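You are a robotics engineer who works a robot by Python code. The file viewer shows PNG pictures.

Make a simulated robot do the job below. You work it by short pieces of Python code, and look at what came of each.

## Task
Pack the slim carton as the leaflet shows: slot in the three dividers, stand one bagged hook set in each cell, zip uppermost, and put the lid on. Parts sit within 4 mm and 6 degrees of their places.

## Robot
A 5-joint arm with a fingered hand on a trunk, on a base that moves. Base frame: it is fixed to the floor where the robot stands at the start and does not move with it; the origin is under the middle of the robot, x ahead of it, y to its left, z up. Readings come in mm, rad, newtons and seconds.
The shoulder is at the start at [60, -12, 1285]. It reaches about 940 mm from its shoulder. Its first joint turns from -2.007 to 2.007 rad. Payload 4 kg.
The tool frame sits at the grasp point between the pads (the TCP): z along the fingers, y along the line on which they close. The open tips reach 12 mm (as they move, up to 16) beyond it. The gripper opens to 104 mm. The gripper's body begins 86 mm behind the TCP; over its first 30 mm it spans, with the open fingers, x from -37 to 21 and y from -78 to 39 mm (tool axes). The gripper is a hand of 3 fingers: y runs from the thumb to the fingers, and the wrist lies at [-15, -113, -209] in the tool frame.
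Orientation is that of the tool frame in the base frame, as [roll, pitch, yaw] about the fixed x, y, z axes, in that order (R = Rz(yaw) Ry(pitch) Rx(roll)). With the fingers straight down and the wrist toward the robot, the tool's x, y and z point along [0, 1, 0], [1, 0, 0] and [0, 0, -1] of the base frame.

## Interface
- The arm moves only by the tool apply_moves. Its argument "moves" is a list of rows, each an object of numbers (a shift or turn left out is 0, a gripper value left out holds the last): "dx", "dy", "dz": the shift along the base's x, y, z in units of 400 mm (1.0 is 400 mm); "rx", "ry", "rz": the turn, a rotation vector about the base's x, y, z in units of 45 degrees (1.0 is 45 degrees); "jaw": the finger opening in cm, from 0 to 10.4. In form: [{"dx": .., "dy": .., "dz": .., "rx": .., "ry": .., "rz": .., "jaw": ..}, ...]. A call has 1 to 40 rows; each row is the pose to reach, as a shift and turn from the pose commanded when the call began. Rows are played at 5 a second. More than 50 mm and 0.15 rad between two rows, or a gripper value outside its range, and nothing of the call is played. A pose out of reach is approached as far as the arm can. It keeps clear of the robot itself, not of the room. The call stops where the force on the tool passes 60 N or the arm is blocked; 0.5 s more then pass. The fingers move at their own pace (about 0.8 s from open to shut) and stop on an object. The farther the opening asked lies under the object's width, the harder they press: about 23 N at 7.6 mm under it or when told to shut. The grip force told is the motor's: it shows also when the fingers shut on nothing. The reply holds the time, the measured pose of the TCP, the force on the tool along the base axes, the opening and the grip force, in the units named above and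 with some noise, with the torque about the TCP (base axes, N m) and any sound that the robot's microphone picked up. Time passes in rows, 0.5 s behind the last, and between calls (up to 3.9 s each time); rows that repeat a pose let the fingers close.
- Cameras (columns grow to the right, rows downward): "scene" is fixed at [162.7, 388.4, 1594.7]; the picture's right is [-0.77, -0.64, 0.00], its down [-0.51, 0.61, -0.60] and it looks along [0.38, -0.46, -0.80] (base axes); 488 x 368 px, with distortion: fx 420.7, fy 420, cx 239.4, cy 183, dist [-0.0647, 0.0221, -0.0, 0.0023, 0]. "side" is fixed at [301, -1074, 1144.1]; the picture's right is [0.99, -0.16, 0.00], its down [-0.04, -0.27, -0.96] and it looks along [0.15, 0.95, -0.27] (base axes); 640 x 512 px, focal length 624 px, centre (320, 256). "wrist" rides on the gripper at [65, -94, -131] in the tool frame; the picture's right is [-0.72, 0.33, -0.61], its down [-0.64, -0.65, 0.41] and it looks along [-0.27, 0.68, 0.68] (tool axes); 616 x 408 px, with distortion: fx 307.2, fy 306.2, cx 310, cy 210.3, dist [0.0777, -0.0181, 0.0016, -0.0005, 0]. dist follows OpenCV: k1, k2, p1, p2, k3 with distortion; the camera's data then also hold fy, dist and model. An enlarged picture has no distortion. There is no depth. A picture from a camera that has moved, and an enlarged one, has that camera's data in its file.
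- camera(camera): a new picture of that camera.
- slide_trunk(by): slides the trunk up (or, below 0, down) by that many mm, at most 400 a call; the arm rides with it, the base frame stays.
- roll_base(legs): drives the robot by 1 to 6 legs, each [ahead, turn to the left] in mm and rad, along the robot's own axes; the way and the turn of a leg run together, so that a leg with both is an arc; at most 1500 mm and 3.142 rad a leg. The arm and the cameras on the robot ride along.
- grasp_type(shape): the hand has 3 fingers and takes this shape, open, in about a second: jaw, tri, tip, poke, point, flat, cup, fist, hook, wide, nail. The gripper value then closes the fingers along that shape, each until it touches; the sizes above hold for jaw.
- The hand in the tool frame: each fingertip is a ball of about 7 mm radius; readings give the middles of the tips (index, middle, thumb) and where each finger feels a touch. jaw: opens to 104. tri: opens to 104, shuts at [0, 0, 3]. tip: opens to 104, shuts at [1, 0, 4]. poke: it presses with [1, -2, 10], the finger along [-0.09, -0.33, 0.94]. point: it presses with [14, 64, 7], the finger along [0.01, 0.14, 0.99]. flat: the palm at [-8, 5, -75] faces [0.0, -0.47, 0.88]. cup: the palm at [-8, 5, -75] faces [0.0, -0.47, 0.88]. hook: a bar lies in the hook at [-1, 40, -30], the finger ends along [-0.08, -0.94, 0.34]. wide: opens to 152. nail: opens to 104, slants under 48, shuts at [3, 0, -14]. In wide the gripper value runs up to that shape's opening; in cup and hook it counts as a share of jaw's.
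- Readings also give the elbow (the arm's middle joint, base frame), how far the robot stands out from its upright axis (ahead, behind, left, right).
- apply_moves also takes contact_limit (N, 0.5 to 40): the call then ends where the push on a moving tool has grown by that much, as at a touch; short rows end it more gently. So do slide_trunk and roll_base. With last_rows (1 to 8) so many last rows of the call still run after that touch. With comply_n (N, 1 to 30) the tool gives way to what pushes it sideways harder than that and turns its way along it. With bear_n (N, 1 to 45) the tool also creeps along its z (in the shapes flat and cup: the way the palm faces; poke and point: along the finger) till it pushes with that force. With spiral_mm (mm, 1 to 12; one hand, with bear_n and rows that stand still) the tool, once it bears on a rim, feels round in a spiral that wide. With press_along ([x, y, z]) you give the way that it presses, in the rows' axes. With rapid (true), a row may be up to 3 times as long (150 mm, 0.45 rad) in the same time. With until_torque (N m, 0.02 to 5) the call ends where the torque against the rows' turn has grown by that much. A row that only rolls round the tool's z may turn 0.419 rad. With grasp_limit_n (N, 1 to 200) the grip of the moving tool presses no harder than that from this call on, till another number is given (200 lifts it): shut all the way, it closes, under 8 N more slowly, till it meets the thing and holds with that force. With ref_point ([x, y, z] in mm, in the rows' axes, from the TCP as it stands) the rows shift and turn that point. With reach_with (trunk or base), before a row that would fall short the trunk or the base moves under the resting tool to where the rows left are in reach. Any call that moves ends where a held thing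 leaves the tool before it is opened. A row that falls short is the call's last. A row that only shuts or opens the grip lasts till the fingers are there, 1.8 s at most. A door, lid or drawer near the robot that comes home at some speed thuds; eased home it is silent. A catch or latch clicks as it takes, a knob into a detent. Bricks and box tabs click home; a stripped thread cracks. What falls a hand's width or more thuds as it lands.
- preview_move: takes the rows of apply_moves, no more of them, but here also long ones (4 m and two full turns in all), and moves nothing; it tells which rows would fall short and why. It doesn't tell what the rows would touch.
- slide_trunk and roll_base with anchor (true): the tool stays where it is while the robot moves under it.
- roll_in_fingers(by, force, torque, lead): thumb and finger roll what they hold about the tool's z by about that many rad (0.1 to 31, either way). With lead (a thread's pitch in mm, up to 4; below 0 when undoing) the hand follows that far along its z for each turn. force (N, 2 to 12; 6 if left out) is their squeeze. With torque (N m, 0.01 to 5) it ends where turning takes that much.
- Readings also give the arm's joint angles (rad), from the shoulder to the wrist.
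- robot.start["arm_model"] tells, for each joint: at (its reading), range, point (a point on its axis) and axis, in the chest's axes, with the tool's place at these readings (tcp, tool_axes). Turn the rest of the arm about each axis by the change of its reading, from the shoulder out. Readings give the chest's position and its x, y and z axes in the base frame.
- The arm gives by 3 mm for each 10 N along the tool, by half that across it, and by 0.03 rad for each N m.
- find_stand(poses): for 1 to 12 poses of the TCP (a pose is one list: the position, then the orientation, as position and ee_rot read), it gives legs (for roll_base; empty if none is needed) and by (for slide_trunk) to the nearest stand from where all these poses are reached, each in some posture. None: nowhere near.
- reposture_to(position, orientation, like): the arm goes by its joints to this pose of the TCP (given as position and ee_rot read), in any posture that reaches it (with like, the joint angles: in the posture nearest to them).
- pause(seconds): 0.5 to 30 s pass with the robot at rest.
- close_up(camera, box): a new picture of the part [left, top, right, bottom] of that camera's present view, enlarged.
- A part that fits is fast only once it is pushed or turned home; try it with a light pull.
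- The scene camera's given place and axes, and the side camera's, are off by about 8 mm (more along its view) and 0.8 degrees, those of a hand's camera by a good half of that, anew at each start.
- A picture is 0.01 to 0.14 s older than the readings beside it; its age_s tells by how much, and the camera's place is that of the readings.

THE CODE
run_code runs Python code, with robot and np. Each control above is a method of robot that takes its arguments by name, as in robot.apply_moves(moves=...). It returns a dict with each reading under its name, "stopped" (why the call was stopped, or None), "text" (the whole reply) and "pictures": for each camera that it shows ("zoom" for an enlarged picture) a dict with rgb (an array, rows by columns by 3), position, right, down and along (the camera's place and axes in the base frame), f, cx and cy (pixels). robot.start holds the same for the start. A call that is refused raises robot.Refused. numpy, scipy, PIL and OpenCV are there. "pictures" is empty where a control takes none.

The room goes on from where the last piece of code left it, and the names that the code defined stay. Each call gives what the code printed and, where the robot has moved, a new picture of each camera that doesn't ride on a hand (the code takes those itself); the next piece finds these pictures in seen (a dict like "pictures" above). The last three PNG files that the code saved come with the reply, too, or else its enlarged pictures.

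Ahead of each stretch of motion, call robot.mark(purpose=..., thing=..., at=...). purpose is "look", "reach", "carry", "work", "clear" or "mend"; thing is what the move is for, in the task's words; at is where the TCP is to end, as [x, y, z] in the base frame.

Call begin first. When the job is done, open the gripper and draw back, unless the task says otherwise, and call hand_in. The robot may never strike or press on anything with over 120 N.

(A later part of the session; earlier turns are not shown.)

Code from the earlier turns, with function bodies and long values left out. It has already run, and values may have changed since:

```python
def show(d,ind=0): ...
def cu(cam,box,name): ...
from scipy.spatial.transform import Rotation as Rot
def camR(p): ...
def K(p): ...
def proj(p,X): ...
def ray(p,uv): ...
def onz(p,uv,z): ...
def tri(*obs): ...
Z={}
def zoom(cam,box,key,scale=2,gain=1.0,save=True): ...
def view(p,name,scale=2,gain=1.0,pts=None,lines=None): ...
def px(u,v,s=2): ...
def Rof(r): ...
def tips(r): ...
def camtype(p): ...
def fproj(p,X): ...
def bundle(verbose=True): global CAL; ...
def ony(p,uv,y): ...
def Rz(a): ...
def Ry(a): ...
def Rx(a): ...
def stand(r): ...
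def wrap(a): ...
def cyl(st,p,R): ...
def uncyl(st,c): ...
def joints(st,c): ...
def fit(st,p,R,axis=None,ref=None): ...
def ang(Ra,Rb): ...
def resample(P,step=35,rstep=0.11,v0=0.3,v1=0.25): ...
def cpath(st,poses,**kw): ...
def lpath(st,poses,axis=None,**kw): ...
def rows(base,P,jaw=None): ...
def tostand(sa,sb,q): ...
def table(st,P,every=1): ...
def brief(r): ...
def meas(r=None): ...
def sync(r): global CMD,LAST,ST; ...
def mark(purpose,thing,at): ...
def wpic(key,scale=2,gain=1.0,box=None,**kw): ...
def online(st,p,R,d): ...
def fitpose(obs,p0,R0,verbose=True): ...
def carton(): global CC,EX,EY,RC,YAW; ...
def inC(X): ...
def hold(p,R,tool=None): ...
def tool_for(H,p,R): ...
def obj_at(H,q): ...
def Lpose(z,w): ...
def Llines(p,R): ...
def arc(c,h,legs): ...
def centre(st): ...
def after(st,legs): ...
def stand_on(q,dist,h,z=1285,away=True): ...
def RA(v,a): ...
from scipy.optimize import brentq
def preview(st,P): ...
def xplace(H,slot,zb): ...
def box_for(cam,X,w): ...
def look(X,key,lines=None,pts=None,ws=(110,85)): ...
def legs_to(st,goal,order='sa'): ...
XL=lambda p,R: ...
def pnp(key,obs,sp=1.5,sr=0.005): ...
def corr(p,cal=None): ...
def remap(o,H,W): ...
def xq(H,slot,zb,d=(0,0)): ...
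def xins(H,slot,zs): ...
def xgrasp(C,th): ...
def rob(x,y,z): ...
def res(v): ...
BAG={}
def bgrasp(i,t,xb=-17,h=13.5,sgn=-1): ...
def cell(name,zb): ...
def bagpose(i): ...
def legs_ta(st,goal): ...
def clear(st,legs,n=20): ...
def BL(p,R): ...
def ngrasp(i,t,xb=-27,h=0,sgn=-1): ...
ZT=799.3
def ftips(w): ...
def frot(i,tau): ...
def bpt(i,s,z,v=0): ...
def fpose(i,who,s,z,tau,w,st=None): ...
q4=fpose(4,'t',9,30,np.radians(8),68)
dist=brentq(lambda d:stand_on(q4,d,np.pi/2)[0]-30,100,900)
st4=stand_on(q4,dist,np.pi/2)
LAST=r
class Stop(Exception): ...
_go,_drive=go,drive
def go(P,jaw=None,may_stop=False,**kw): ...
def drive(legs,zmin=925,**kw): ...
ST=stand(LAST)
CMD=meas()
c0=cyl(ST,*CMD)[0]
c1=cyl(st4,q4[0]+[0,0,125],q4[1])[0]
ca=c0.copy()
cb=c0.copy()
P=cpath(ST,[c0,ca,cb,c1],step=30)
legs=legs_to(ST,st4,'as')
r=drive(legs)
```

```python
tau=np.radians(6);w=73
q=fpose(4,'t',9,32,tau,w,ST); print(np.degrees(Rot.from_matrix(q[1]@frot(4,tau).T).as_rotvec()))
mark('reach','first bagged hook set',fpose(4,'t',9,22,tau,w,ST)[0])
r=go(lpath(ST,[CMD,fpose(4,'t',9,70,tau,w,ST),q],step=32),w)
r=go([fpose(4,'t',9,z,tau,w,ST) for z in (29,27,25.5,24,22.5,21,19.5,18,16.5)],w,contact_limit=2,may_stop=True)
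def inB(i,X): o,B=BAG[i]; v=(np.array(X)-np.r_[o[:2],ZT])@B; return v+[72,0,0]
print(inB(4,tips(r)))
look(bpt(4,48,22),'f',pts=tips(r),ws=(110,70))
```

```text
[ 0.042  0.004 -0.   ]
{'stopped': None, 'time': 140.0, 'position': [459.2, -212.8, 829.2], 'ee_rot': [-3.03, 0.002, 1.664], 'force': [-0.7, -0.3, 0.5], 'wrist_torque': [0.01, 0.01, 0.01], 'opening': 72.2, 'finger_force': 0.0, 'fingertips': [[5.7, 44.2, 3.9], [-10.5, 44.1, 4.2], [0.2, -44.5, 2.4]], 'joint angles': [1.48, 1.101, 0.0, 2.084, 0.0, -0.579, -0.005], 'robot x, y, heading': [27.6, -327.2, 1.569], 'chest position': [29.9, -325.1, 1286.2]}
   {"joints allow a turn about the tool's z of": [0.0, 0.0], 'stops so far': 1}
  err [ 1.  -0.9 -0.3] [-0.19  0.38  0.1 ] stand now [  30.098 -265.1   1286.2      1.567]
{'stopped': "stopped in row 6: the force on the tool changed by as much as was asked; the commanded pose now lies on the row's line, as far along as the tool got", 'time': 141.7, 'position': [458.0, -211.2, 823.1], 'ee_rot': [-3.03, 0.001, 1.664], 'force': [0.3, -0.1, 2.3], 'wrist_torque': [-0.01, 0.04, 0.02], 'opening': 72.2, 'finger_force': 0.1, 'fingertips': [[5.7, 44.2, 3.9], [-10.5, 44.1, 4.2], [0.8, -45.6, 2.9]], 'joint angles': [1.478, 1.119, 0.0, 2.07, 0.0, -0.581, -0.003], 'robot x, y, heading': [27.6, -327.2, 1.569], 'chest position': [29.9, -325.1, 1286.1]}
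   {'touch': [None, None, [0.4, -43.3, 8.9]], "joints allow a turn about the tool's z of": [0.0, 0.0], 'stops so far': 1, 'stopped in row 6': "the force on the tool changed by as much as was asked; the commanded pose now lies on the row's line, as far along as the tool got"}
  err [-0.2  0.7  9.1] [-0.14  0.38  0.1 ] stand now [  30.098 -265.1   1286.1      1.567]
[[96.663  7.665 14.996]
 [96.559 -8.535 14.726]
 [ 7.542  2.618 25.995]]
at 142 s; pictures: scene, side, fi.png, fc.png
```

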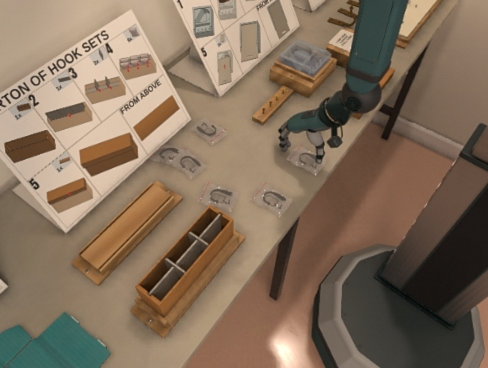

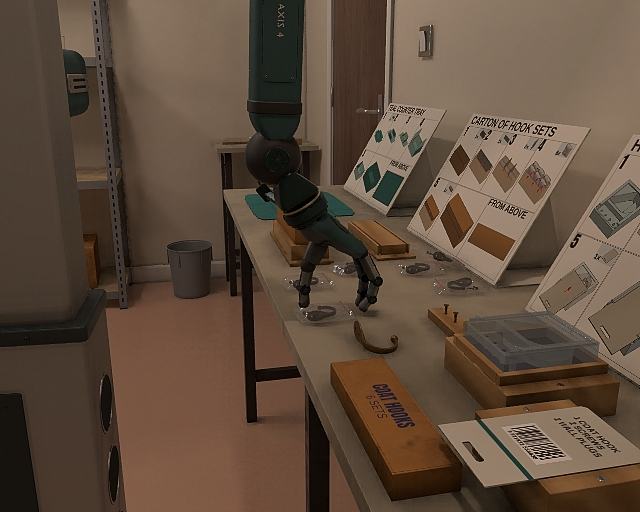

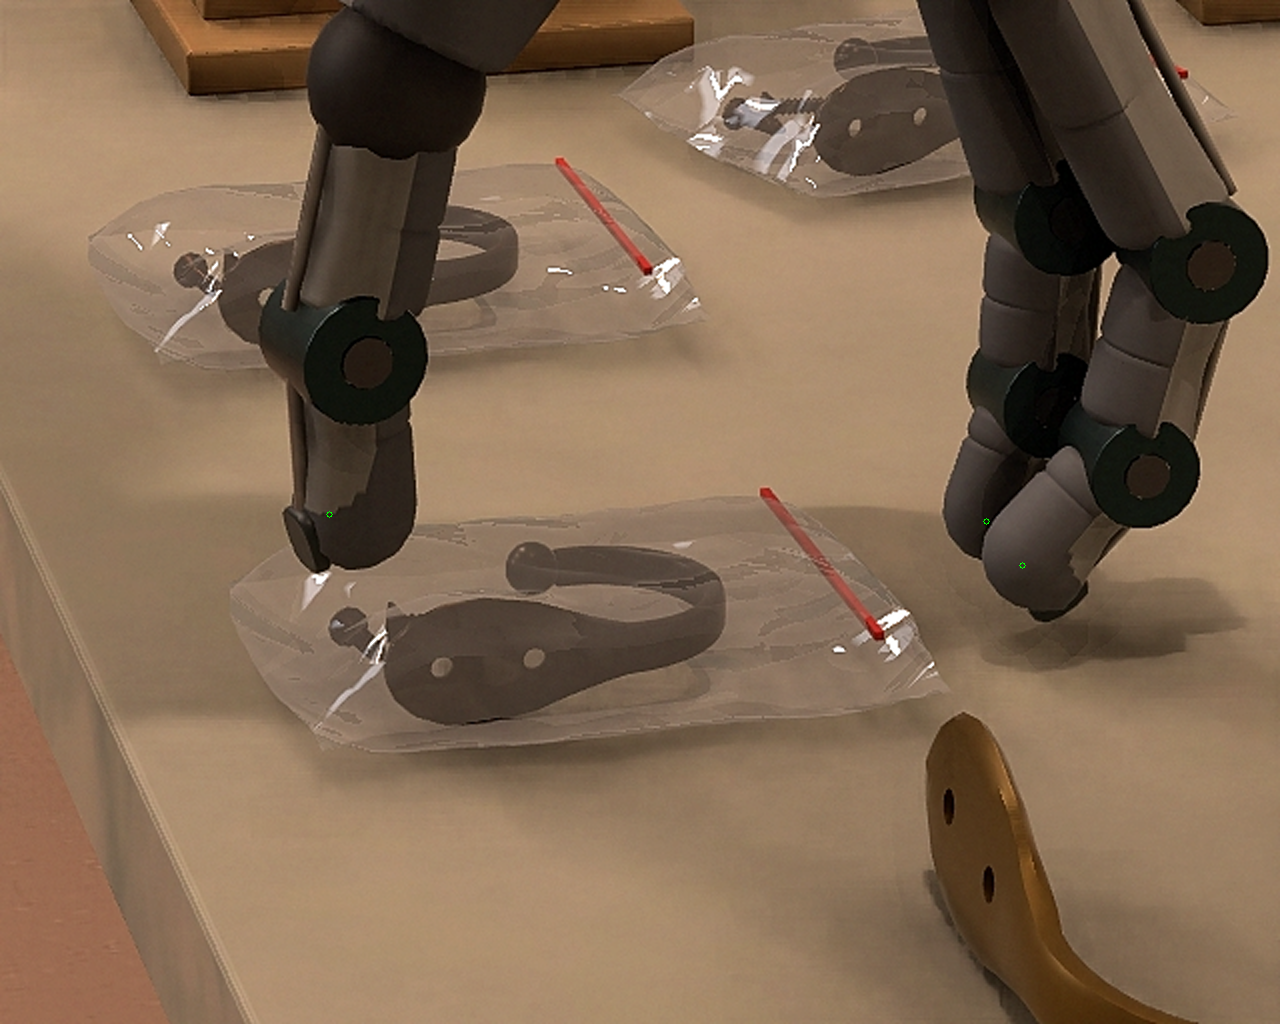

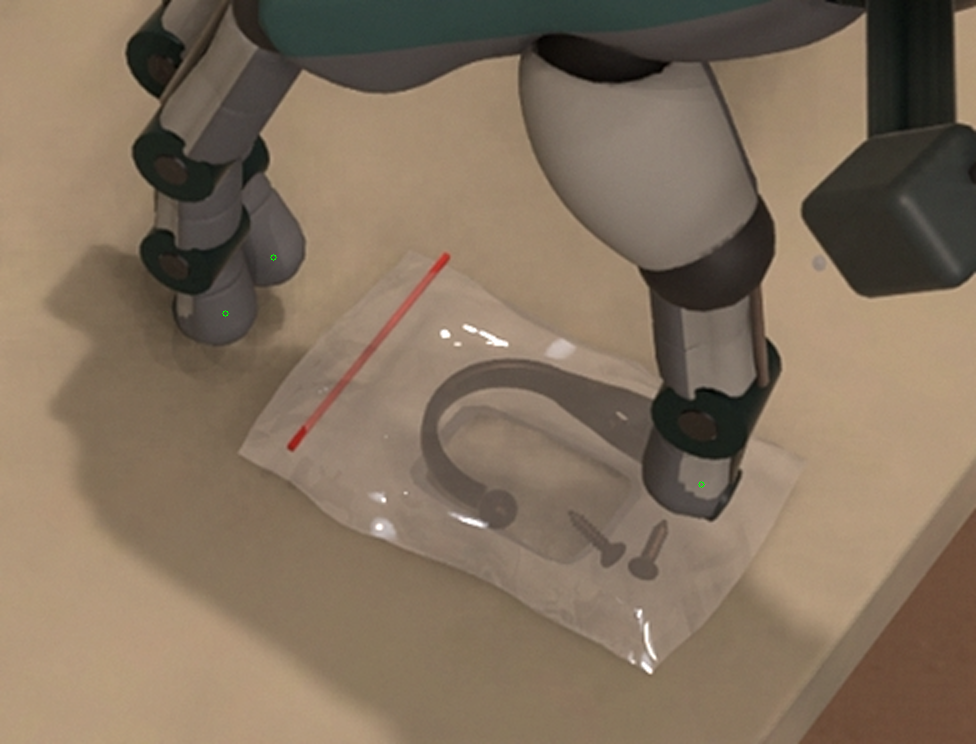

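```python
p0,R0=CMD; L=BAG[4][1][:,0]
r=go([(p0-L*d,R0) for d in (1,2,3,4,5,5)],None,bear_n=3)
CMD=meas()
print(inB(4,tips(r)))
look(bpt(4,48,22),'f',pts=tips(r),ws=(110,70))
```

```text
{'stopped': None, 'time': 143.4, 'position': [453.5, -212.5, 822.4], 'ee_rot': [-3.03, 0.001, 1.664], 'force': [-0.3, 0.6, 2.2], 'wrist_torque': [-0.05, 0.08, 0.0], 'opening': 74.9, 'finger_force': 0.0, 'fingertips': [[5.7, 44.2, 3.9], [-10.5, 44.1, 4.2], [0.8, -45.6, 2.9]], 'joint angles': [1.477, 1.119, 0.0, 2.084, 0.0, -0.595, -0.003], 'robot x, y, heading': [27.6, -327.2, 1.569], 'chest position': [29.9, -325.1, 1286.1]}
   {'touch': [None, None, [-0.4, -42.2, 8.8]], "joints allow a turn about the tool's z of": [0.0, 0.0], 'stops so far': 1}
  err [ 0.5 -0.8 -0.7] [0. 0. 0.] stand now [  30.098 -265.1   1286.1      1.567]
[[92.063  6.782 14.296]
 [91.959 -9.419 14.026]
 [ 2.942  1.734 25.295]]
at 144 s; pictures: scene, side, fi.png, fc.png
```

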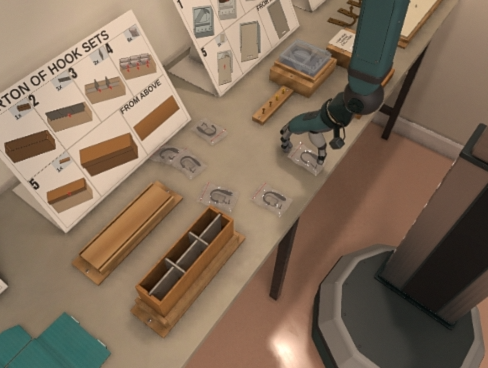

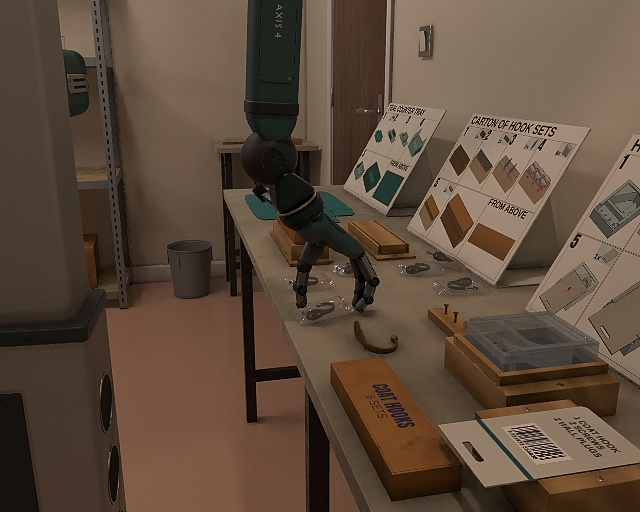

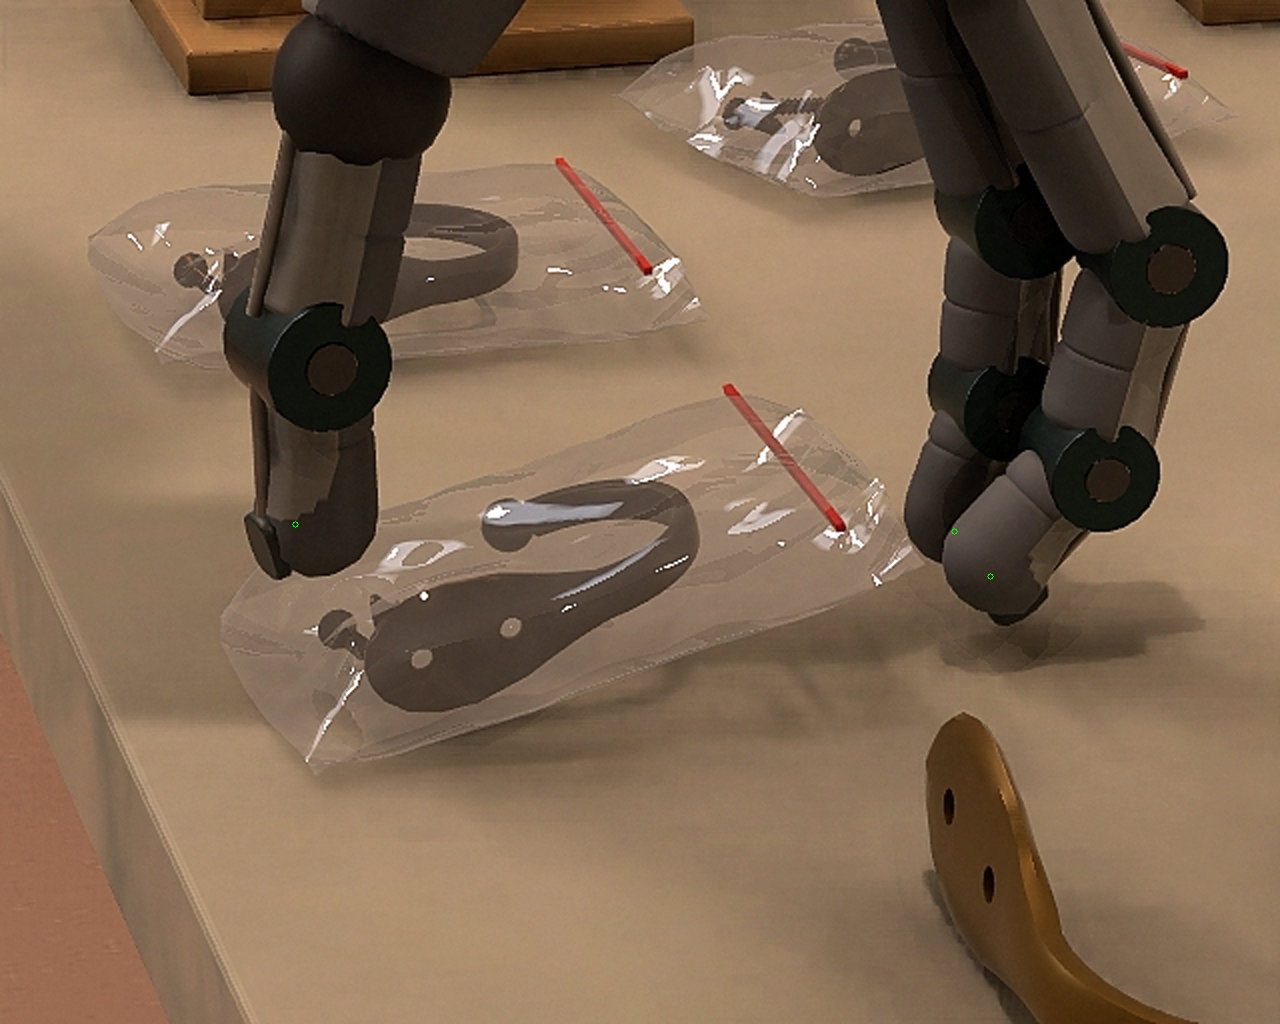

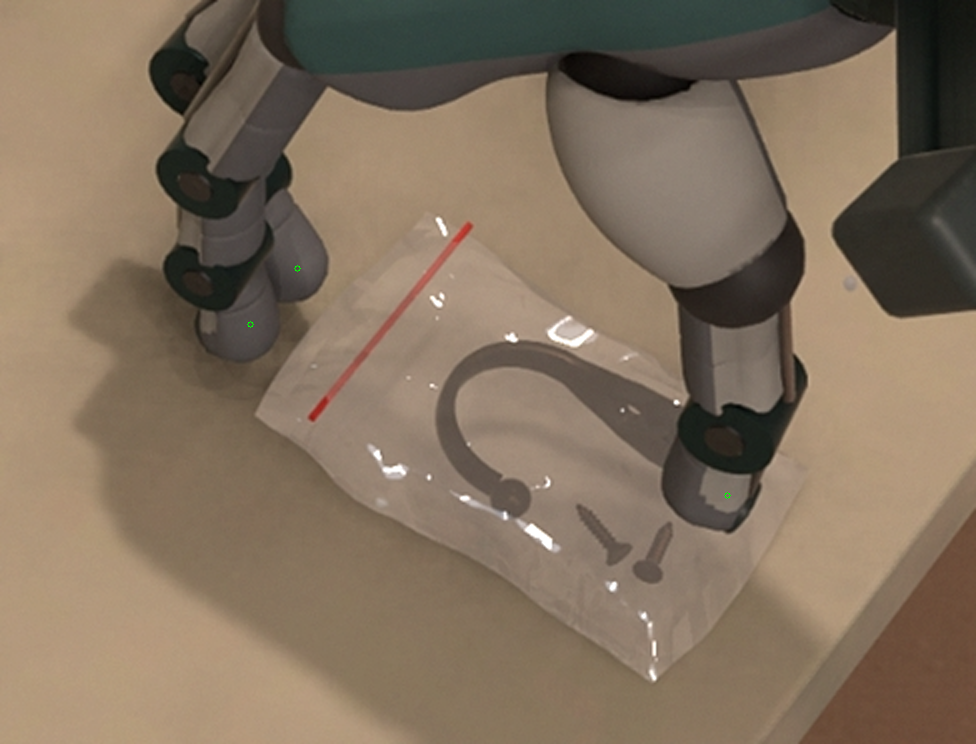

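```python
def fcur(i):
    "thumb centre (s,z) and tilt from the commanded pose, nominal fingers"
    p,R=CMD; return p,R
w0=73
t0=inB(4,CMD[0]+CMD[1]@(ftips(w0)[2]+[-1.2,0,0])); print(t0)
P=[];J=[]
for w,tau_d,ds in ((69,7.5,0),(65,8.3,0),(61,9.0,0),(57,9.6,-0.3),(53,10.2,-0.8)):
    P.append(fpose(4,'t',t0[0]+ds,t0[2]-0.3,np.radians(tau_d),w,ST));J.append(w)
    print(inB(4,P[-1][0]+ftips(w)@P[-1][1].T)[1])
r=go(P,J)
print(inB(4,tips(r)))
look(bpt(4,48,22),'f',pts=tips(r),ws=(110,70))
```

```text
[ 4.249 -0.264 25.252]
[86.964 -9.791 12.744]
[82.827 -9.791 12.168]
[78.714 -9.791 11.835]
[74.329 -9.791 11.723]
[69.75  -9.791 11.695]
{'stopped': None, 'time': 145.2, 'position': [443.7, -213.9, 823.3], 'ee_rot': [-2.963, -0.003, 1.655], 'force': [-0.6, -0.8, 8.0], 'wrist_torque': [-0.04, 0.19, -0.03], 'opening': 42.0, 'finger_force': 2.6, 'fingertips': [[6.3, 27.4, 2.6], [-11.2, 29.7, 2.7], [-0.5, -25.4, 2.5]], 'joint angles': [1.48, 1.1, 0.0, 2.079, 0.0, -0.504, 0.002], 'robot x, y, heading': [27.6, -327.2, 1.569], 'chest position': [29.5, -325.2, 1286.2]}
   {'touch': [[6.6, 32.3, -21.7], None, [-2.1, -22.3, 7.3]], "joints allow a turn about the tool's z of": [0.0, 0.0], 'stops so far': 1}
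  err [ 1.1 -0.6  2.4] [ 0.13  0.04 -0.41] stand now [  29.698 -265.2   1286.206    1.567]
[[ 65.243   6.644  16.593]
 [ 67.362 -10.87   16.033]
 [ 13.253   0.191  26.05 ]]
at 145 s; pictures: scene, side, fi.png, fc.png
```

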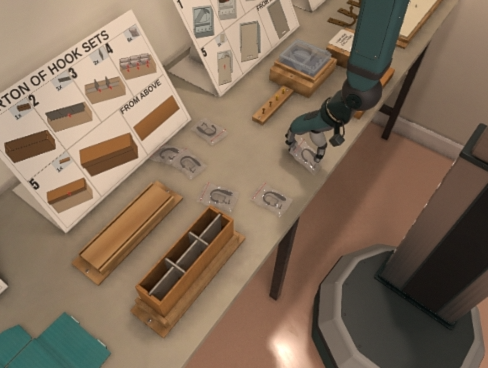

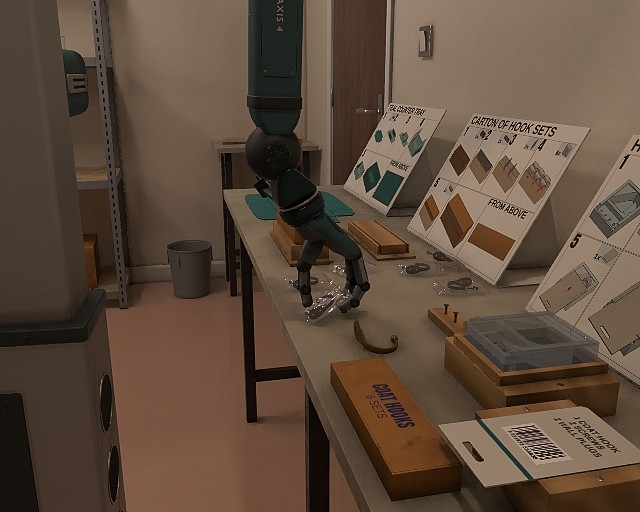

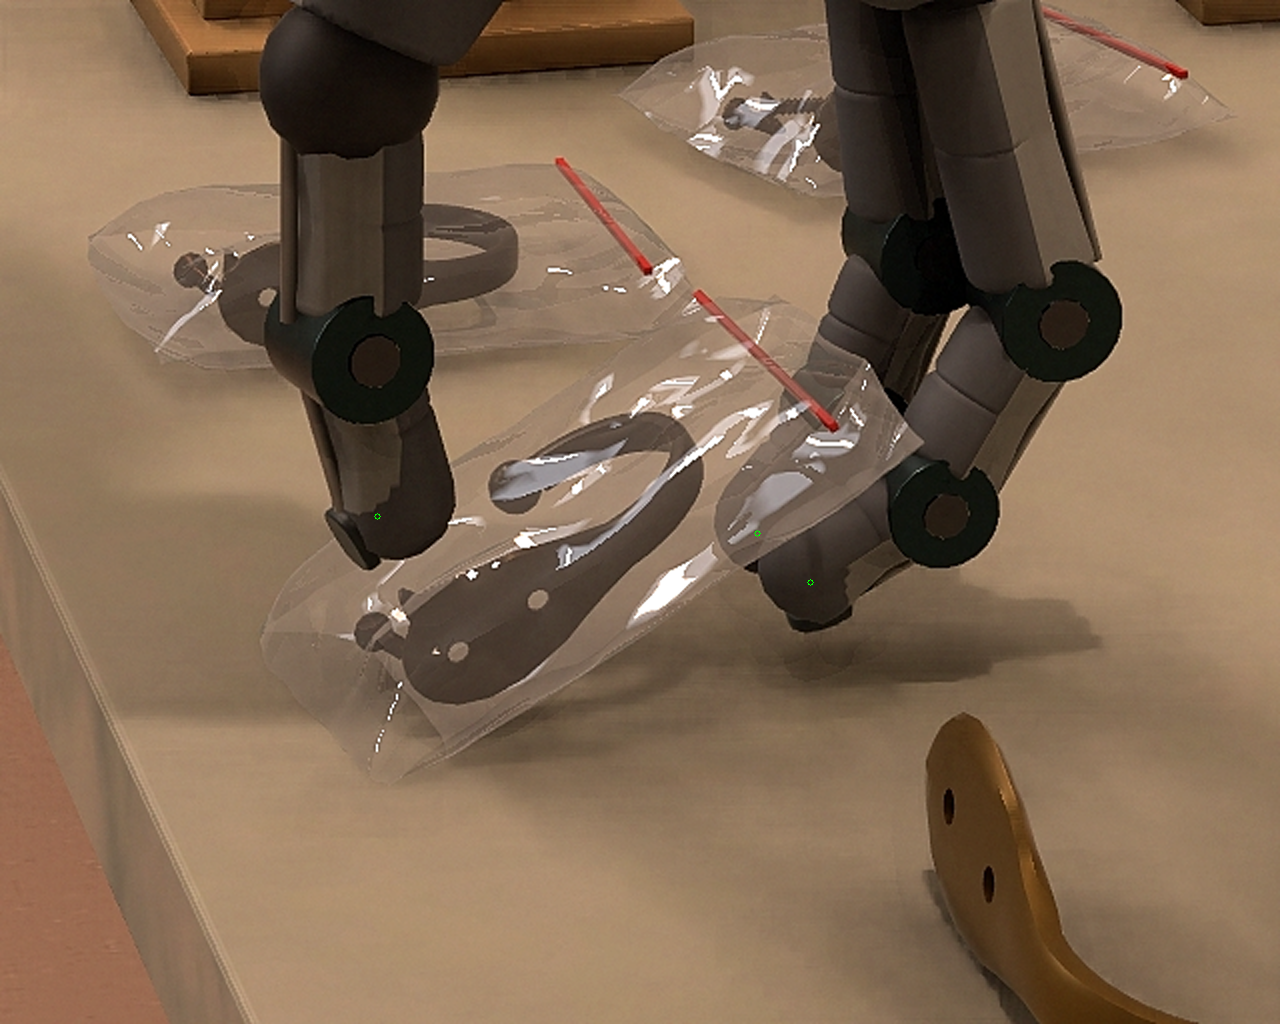

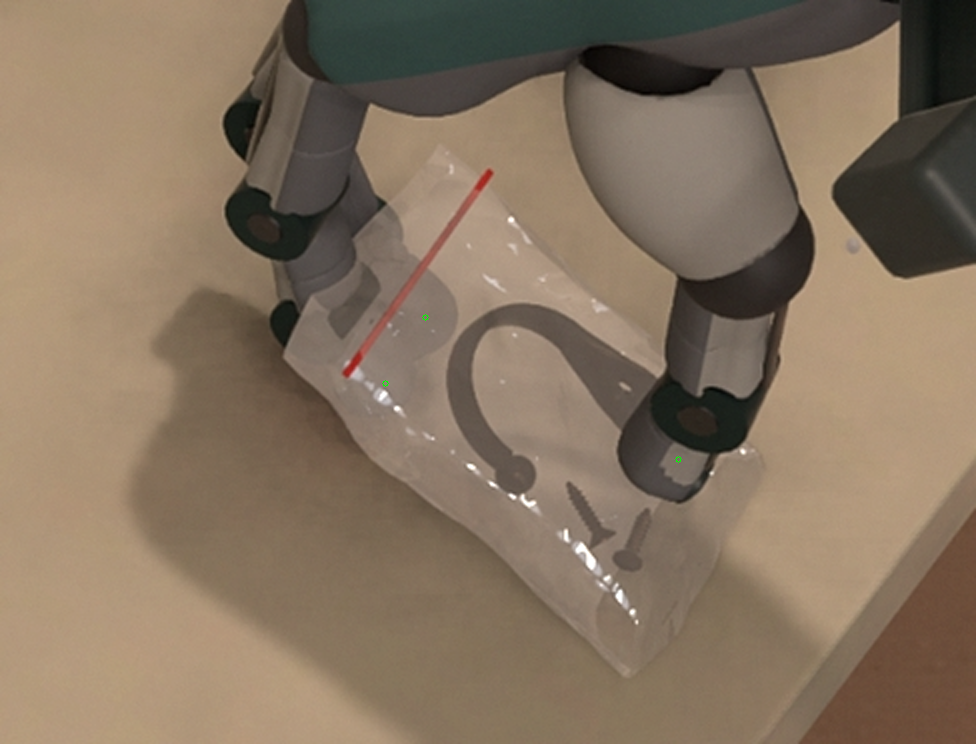

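```python
BP={'zp':(72,26.5,2.95),'zm':(72,-26.5,2.95),'ball':(37.3,15.6,0),'tp':(-0.1,28.6,-4.1),'tm':(-0.1,-28.1,-4.1),'ep':(81.2,27.5,-4),'em':(80.5,-30.1,-4)}
def bagfit(obs,p0,R0,verbose=True): return fitpose([(BP[k],a,u,v) for k,a,u,v in obs],p0,R0,verbose)
def bagsay(i,p,R):
    B=BAG[i][1]; M=B.T@R
    print('tail edge',inB(i,p+R@[0,0,-4.1]).round(1),'zip edge',inB(i,p+R@[81,0,-4]).round(1),'rise',np.degrees(np.arctan2(M[2,0],M[0,0])).round(1),'width axis',M[:,1].round(3))
pb,Rb=bagfit([('zp','fi',700,294),('zm','fi',834,428),('ball','fi',514,487),('zp','fc',347,374),('zm','fc',489,173),('ball','fc',514,473),('tp','fc',628,678),('ep','fc',284,355),('em','fc',440,146),('em','fi',924,441)],*bagpose(4))
bagsay(4,pb,Rb)
```

```text
resid [0.3 0.1 0.3 0.3 0.2 0.4 0.5 0.2 0.6 0.2]
tail edge [ 5.3 -1.1  0.9] zip edge [76.   2.9 40.1] rise 28.9 width axis [-0.058  0.998  0.003]
at 145 s; pictures: none, as the robot has not moved
```

```python
mark('work','first bagged hook set',bpt(4,1,64))
def arcpt(se,al,sb,dep): a=np.radians(al); return se+sb*np.cos(a)+dep*np.sin(a),1.5+sb*np.sin(a)-dep*np.cos(a)
P=[fpose(4,'f',65.5,15.5,np.radians(10),52,ST),fpose(4,'f',65,19,np.radians(9.5),58,ST)];J=[58,58]
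for al,sb,dep,td,w in ((35,62.5,15.5,9,58),(41,63,14,8,58),(48,63,12.5,6.5,58),(55,62.5,11.5,5,58),(62,62,11.3,3.5,54),(69,61.5,11.3,2,50),(74,61,11.3,1,46),(77,61,11.3,0,42)):
    P.append(fpose(4,'f',*arcpt(5,al,sb,dep),np.radians(td),w,ST));J.append(w)
r=go(P,J,may_stop=True)
print(inB(4,tips(r)))
look(bpt(4,15,45),'f',pts=tips(r),ws=(120,70))
```

```text
{'stopped': None, 'time': 147.7, 'position': [406.8, -216.4, 861.7], 'ee_rot': [3.136, -0.003, 1.658], 'force': [-1.0, -0.3, -1.1], 'wrist_torque': [0.01, -0.01, -0.01], 'opening': 42.8, 'finger_force': 0.1, 'fingertips': [[6.2, 27.4, 3.8], [-10.9, 27.7, 3.5], [0.7, -28.6, 2.6]], 'joint angles': [1.478, 1.042, 0.0, 2.332, 0.0, -0.881, 0.005], 'robot x, y, heading': [27.6, -327.2, 1.569], 'chest position': [29.9, -325.0, 1286.2]}
   {"joints allow a turn about the tool's z of": [0.0, 0.0], 'stops so far': 1}
  err [-0.1  0.2  0.1] [ 0.14 -0.31 -0.24] stand now [  30.098 -265.    1286.2      1.567]
[[ 29.168   7.488  58.772]
 [ 29.395  -9.614  59.022]
 [-26.86    2.221  59.642]]
at 148 s; pictures: scene, side, fi.png, fc.png
```

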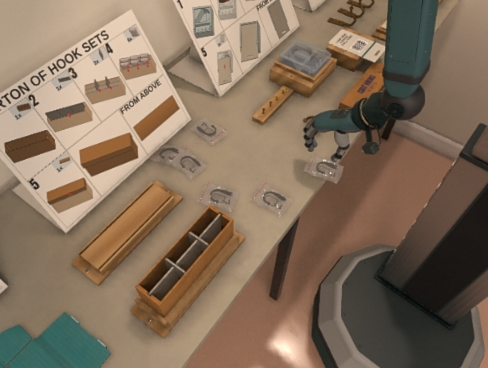

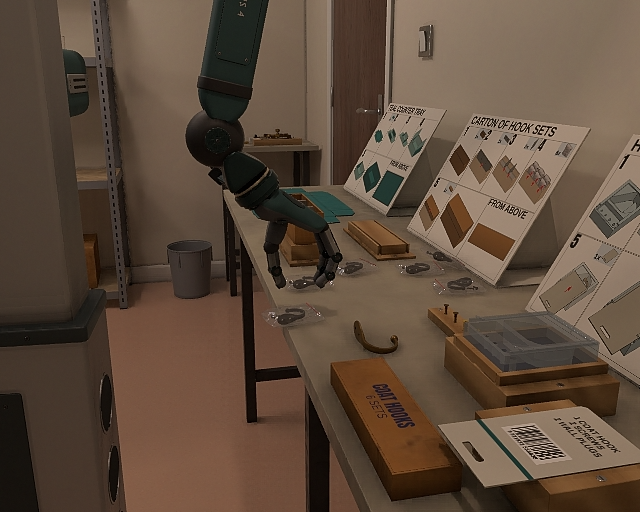

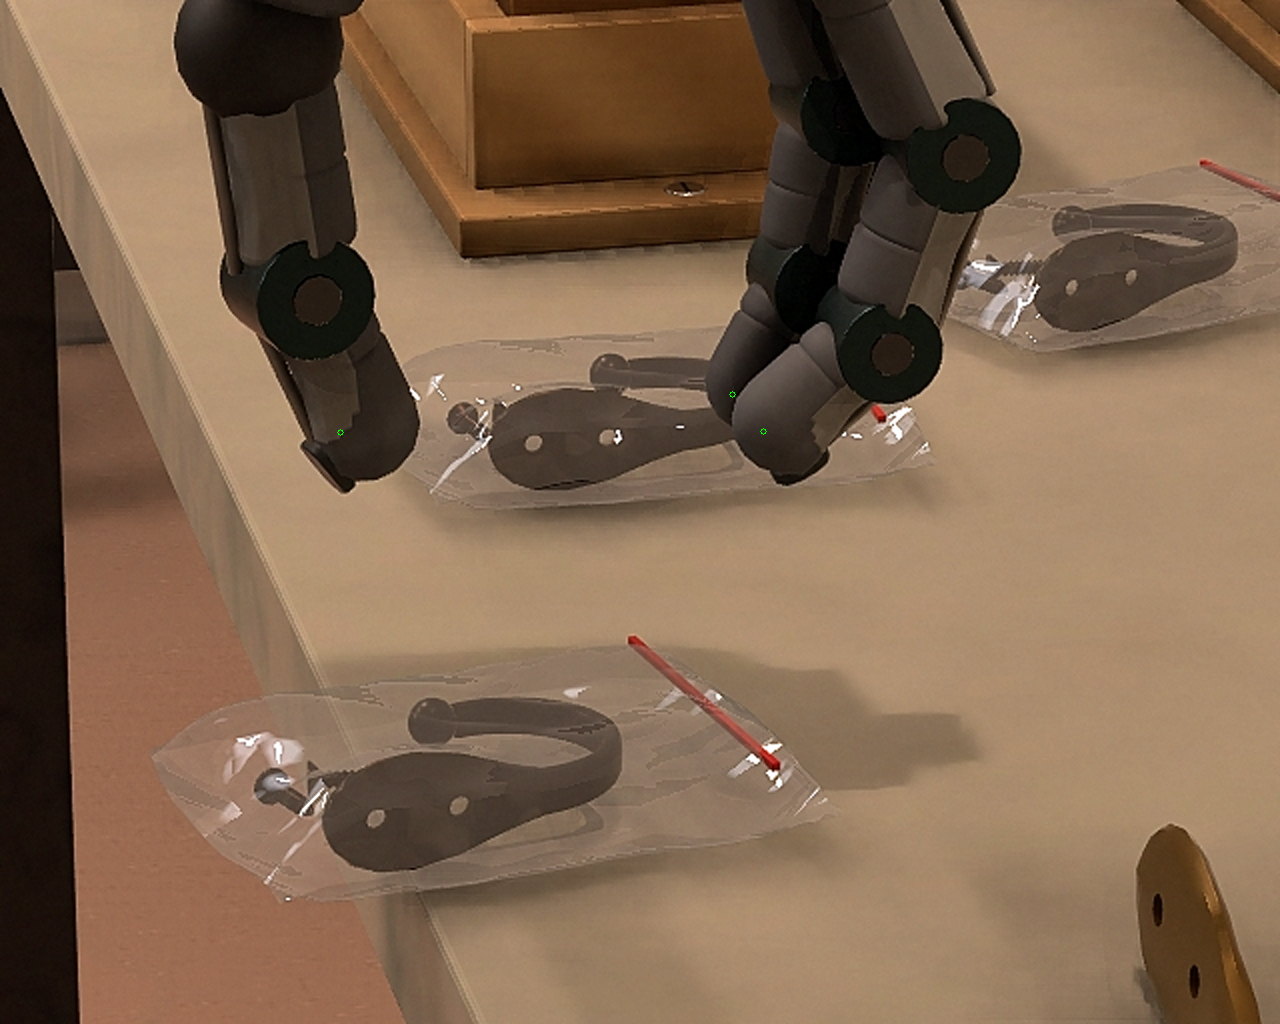

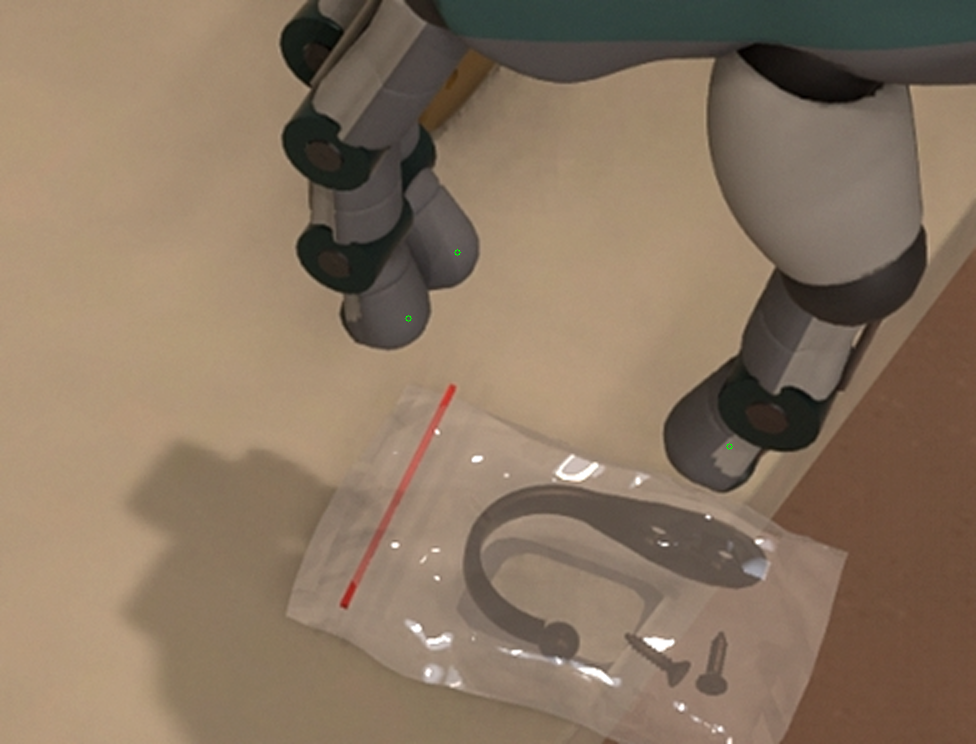

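```python
def setbag(i,p,R):
    a=np.arctan2(R[1,0],R[0,0]); B=Rz(a); o=p+R@[72,0,0]; BAG[i]=(np.r_[o[:2],801.4],B); print('bag',i,'tail',p.round(1),'zip mid',o.round(1),'yaw',round(np.degrees(a),1),'rise',round(np.degrees(np.arcsin(R[2,0])),1))
setbag(4,*bagfit([('zp','fi',632,639),('zm','fi',776,765),('ball','fi',432,721),('zp','fc',345,606),('zm','fc',452,387),('ball','fc',560,639),('tm','fc',849,552),('ep','fc',287,614),('tp','fi',150,757)],*bagpose(4)))
for s in (0,20,40,50): X=bpt(4,s,0); print(s,X,'inside edge by',X[0]-(367.7-0.071*X[1]))
setbag(1,*bagfit([('zp','d20',271,422),('zm','d20',393,475),('ball','d20',173,463),('zp','s20',476,643),('zm','s20',534,522),('ball','s20',587,652),('tp','s20',680,722)],*bagpose(1)))
setbag(3,*bagfit([('zp','d20',842,440),('zm','d20',897,504),('ball','d20',708,467),('zm','s20',384,294),('ball','s20',361,415),('tp','s20',408,505),('tm','s20',524,413)],bagpose(3)[0]+[100,60,0],bagpose(3)[1]))
p5,R5=bagfit([('zp','d20',986,415),('zm','d20',1080,474),('zp','s20',137,349),('zm','s20',234,263),('ball','s20',221,353),('tp','d20',728,340),('tp','s20',275,402)],bagpose(5)[0]+[60,10,10],Rz(0));print(p5,p5+R5@[81,0,-4],R5)
zoom('scene',[245,175,305,222],'s21',2,1.3)
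```

```text
resid [0.3 0.1 0.2 0.4 0.1 0.3 0.5 0.  0.2]
bag 4 tail [ 359.  -227.8  810.6] zip mid [ 428.8 -210.2  810.8] yaw 14.2 rise 0.2
0 [ 358.999 -227.848  799.3  ] inside edge by -24.87797593500744
20 [ 378.389 -222.947  799.3  ] inside edge by -5.1398929596405765
40 [ 397.779 -218.045  799.3  ] inside edge by 14.598190015726288
50 [ 407.474 -215.594  799.3  ] inside edge by 24.46723150340972
resid [0.3 0.1 0.2 0.4 0.4 0.2 0.1]
bag 1 tail [497.2 -10.1 811.6] zip mid [564.5  15.5 811. ] yaw 20.9 rise -0.5
resid [0.6 0.3 0.2 0.4 0.4 0.8 0.8]
bag 3 tail [614.2 -18.1 810.8] zip mid [686.1 -23.1 810.8] yaw -4.0 rise -0.0
resid [0.6 0.7 0.8 0.8 0.6 0.4 0.7]
[668.697  -6.639 837.935] [740.817   0.158 801.471] [[ 0.91  -0.087  0.405]
 [ 0.085  0.996  0.023]
 [-0.405  0.014  0.914]]
at 148 s; pictures: s21.png
```

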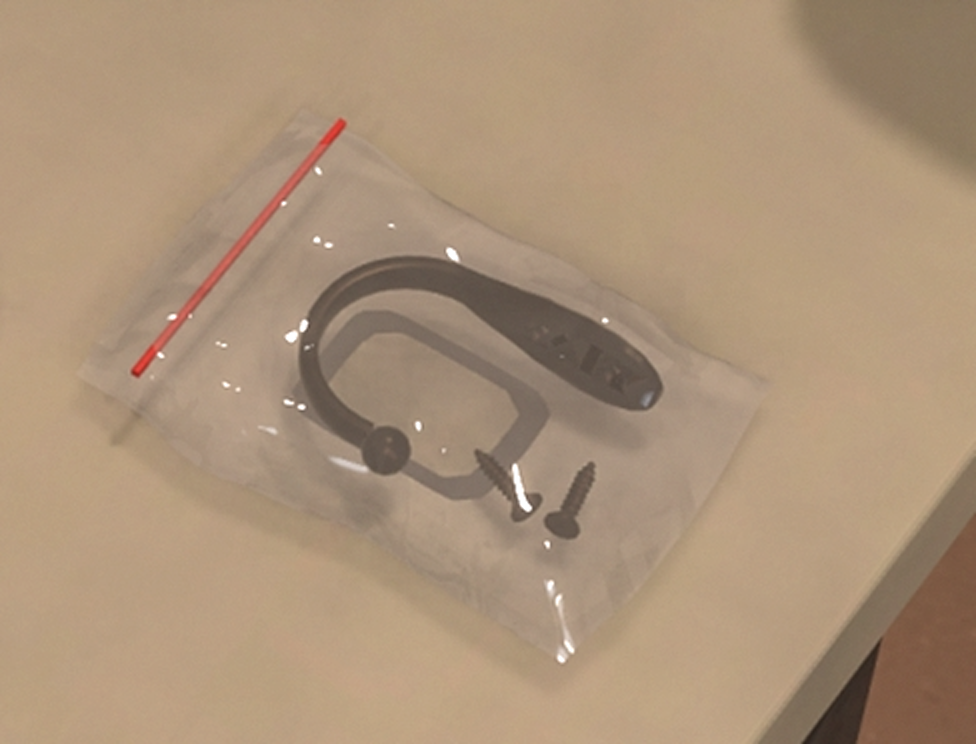

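```python
c=corr(Z['s21']);zp,zm=onz(c,px(136,373),813.7),onz(c,px(342,122),813.7);w_=(zp-zm)/np.linalg.norm(zp-zm);BAG[2]=(np.r_[((zp+zm)/2)[:2],801.4],Rz(np.arctan2(-w_[0],w_[1])));print(BAG[2])
ST=stand(LAST);tau=np.radians(6);w=73
mark('mend','first bagged hook set',fpose(4,'t',43,27,tau,w,ST)[0]+[70,55,0])
q=fpose(4,'t',43,34,tau,w,ST)
P=lpath(ST,[CMD,fpose(4,'t',36,46,tau,w,ST),q],step=20,axis=BAG[4][1][:,0])
r=go(P,w,quiet=True)
r=go([fpose(4,'t',43,z,tau,w,ST) for z in (32,30.5,29,27.5,26,24.5,23)],w,contact_limit=2,may_stop=True)
t0=inB(4,CMD[0]+CMD[1]@(ftips(w)[2]+[-1.2,0,0]));print(t0)
assert r['stopped']
o,B=BAG[4];P=[]
for u in (0.04,0.12,0.24,0.38,0.52,0.66,0.8,0.91,0.98,1):
    BAG[4]=(o+u*np.array([70,55,0]),B); P.append(fpose(4,'t',43,t0[2]-0.3,tau,w,ST))
r=go(P,w,bear_n=3,press_along=[0,0,-1]); CMD=meas()
look(bpt(4,48,22),'f',pts=tips(r),lines=BL(*bagpose(4)),ws=(110,70))
```

```text
(array([472.125, -64.799, 801.4  ]), array([[ 0.996, -0.091,  0.   ],
       [ 0.091,  0.996,  0.   ],
       [ 0.   ,  0.   ,  1.   ]]))
{'stopped': "stopped in row 6: the force on the tool changed by as much as was asked; the commanded pose now lies on the row's line, as far along as the tool got", 'time': 150.9, 'position': [442.6, -204.8, 825.1], 'ee_rot': [-3.047, 0.075, 1.817], 'force': [0.3, 0.7, 0.9], 'wrist_torque': [-0.02, 0.05, -0.02], 'opening': 71.4, 'finger_force': 0.2, 'fingertips': [[5.8, 42.9, 4.1], [-10.7, 44.0, 4.4], [0.1, -44.5, 3.3]], 'joint angles': [1.447, 1.114, 0.0, 2.117, 0.0, -0.644, -0.147], 'robot x, y, heading': [27.6, -327.2, 1.569], 'chest position': [29.9, -325.1, 1286.1]}
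   {'touch': [None, None, [4.3, -49.6, 11.7]], "joints allow a turn about the tool's z of": [0.0, 0.0], 'stops so far': 1, 'stopped in row 6': "the force on the tool changed by as much as was asked; the commanded pose now lies on the row's line, as far along as the tool got"}
  err [-0.8  0.6  4.7] [ 0.26 -0.53 -0.04] stand now [  30.098 -265.1   1286.1      1.567]
[42.332  0.827 27.283]
{'stopped': None, 'time': 153.4, 'position': [514.4, -148.8, 824.9], 'ee_rot': [-3.031, 0.025, 1.819], 'force': [-0.8, 0.6, 3.9], 'wrist_torque': [-0.05, 0.22, -0.05], 'opening': 73.0, 'finger_force': 0.1, 'fingertips': [[5.8, 42.9, 4.1], [-10.7, 44.0, 4.4], [-0.1, -43.6, 2.6]], 'joint angles': [1.361, 1.143, 0.0, 1.862, 0.0, -0.4, -0.049], 'robot x, y, heading': [27.6, -327.2, 1.569], 'chest position': [29.6, -325.2, 1286.2]}
   {'touch': [None, None, [3.7, -47.7, 10.9]], "joints allow a turn about the tool's z of": [0.0, 0.0], 'stops so far': 1}
  err [1.  1.5 0.5] [-0.09  0.32  0.03] stand now [  29.798 -265.2   1286.206    1.567]
at 153 s; pictures: scene, side, fi.png, fc.png
```

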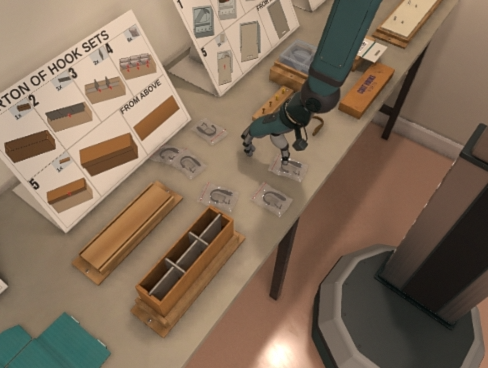

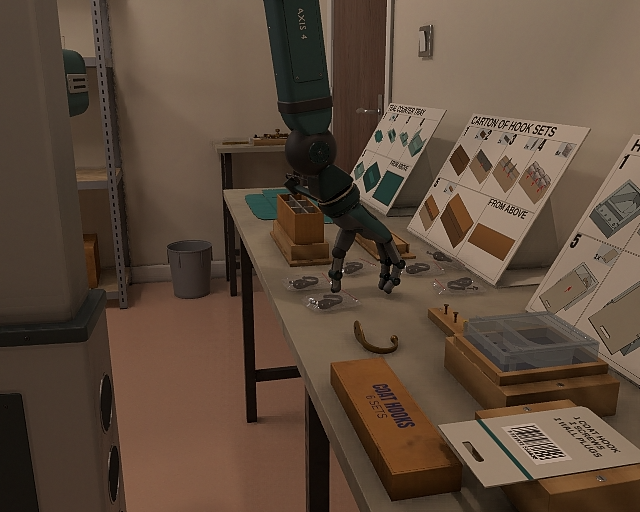

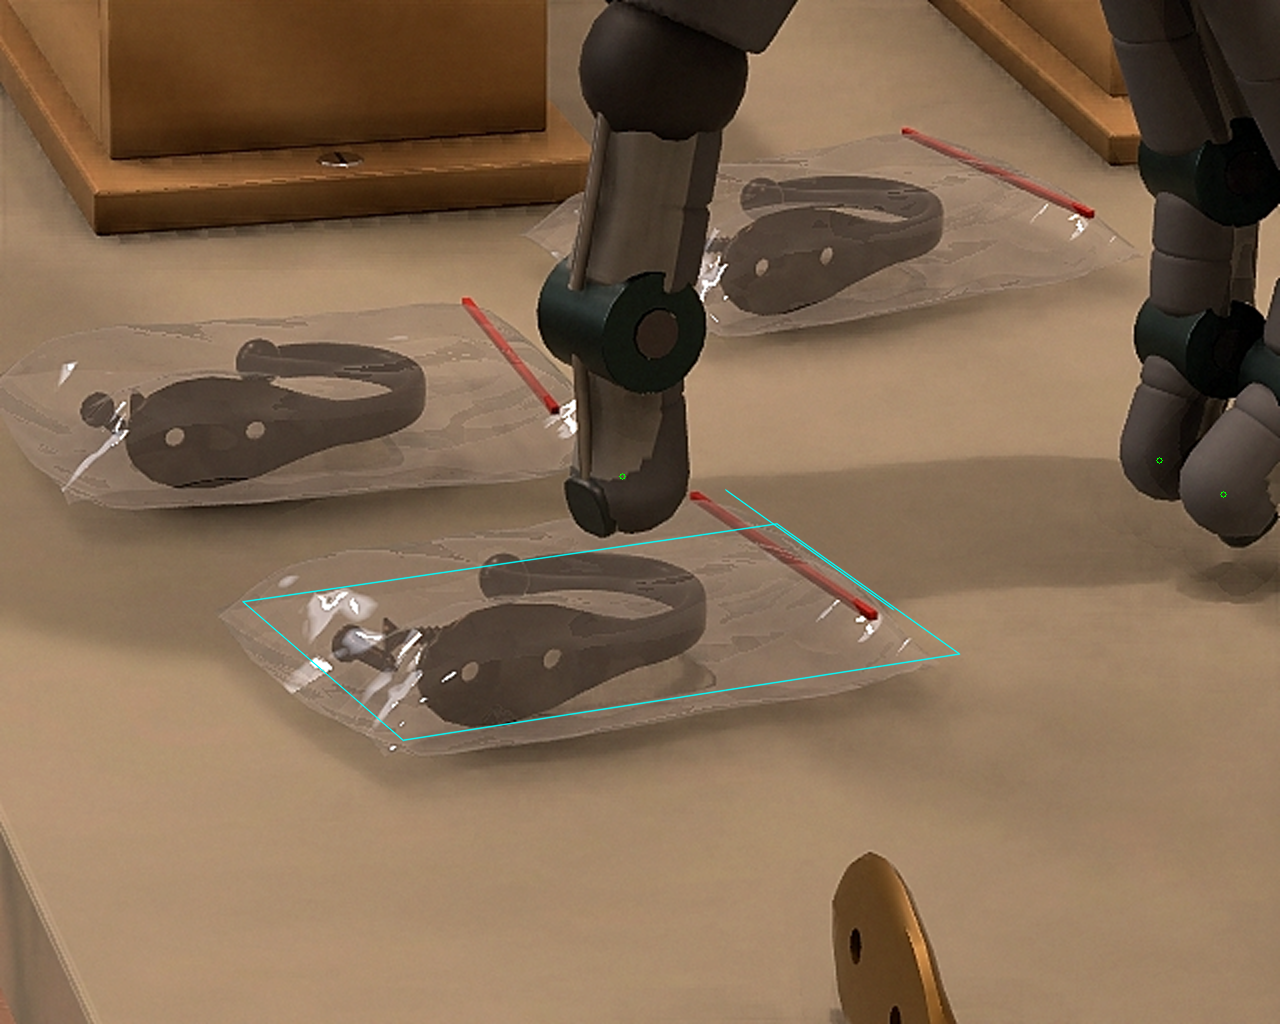

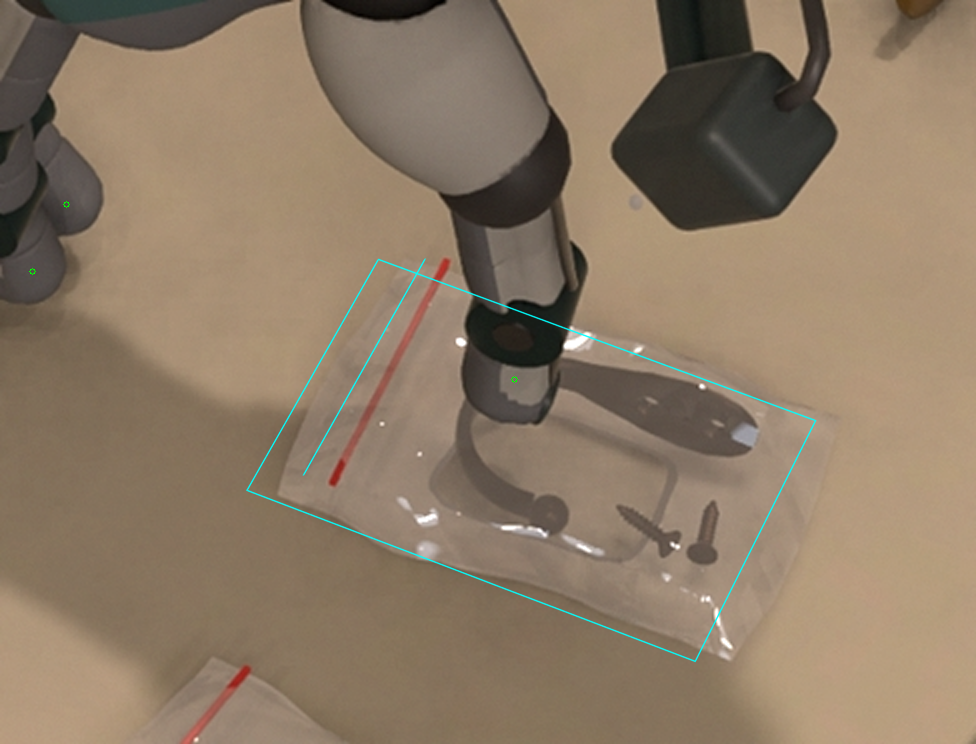

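```python
setbag(4,*bagfit([('zp','fi',695,495),('zm','fi',874,614),('ball','fi',504,576),('zp','fc',333,483),('zm','fc',446,261),('ball','fc',549,513),('tp','fc',732,660),('ep','fc',278,496),('tp','fi',218,614)],*bagpose(4)))
def thumb_now(i,w): return inB(i,CMD[0]+CMD[1]@(ftips(w)[2]+[-1.2,0,0]))
def rock(i,lead):
    tau=np.radians(6);w=73;L=BAG[i][1][:,0]
    P=lpath(ST,[CMD]+lead+[fpose(i,'t',8.5,31,tau,w,ST)],step=32 if not lead or len(lead)<2 else 14,axis=L)
    go(P,w,quiet=True)
    r=go([fpose(i,'t',8.5,z,tau,w,ST) for z in (29,27.5,26,24.5,23,21.5)],w,contact_limit=2,may_stop=True,quiet=True)
    t0=thumb_now(i,w);print('touch at',t0,r['force'],r.get('touch'))
    assert r['stopped'] and 23<t0[2]<29
    p0,R0=CMD
    r=go([(p0-L*d,R0) for d in (1.2,2.5,3.8,5,5)],w,bear_n=3,press_along=[0,0,-1],quiet=True)
    globals()['CMD']=meas(); print('rocked',thumb_now(i,w),r['force'],r.get('touch'))
mark('work','first bagged hook set',bpt(4,-5,65))
t0=thumb_now(4,73);tau=np.radians(6)
rock(4,[fpose(4,'t',t0[0]-2,33,tau,73,ST),fpose(4,'t',20,35,tau,73,ST)])
look(bpt(4,42,22),'f',pts=tips(LAST),ws=(110,70))
```

```text
resid [0.3 0.1 0.1 0.1 0.2 0.1 0.2 0.3 0.4]
bag 4 tail [ 425.7 -177.   810.9] zip mid [ 494.9 -157.1  810.8] yaw 16.1 rise -0.1
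touch at [ 7.927 -1.17  25.628] [-0.4, 0.0, 2.6] [None, None, [-0.5, -42.4, 9.1]]
rocked [ 2.271 -0.624 24.626] [-0.4, -0.7, -0.3] None
at 158 s; pictures: scene, side, fi.png, fc.png
```

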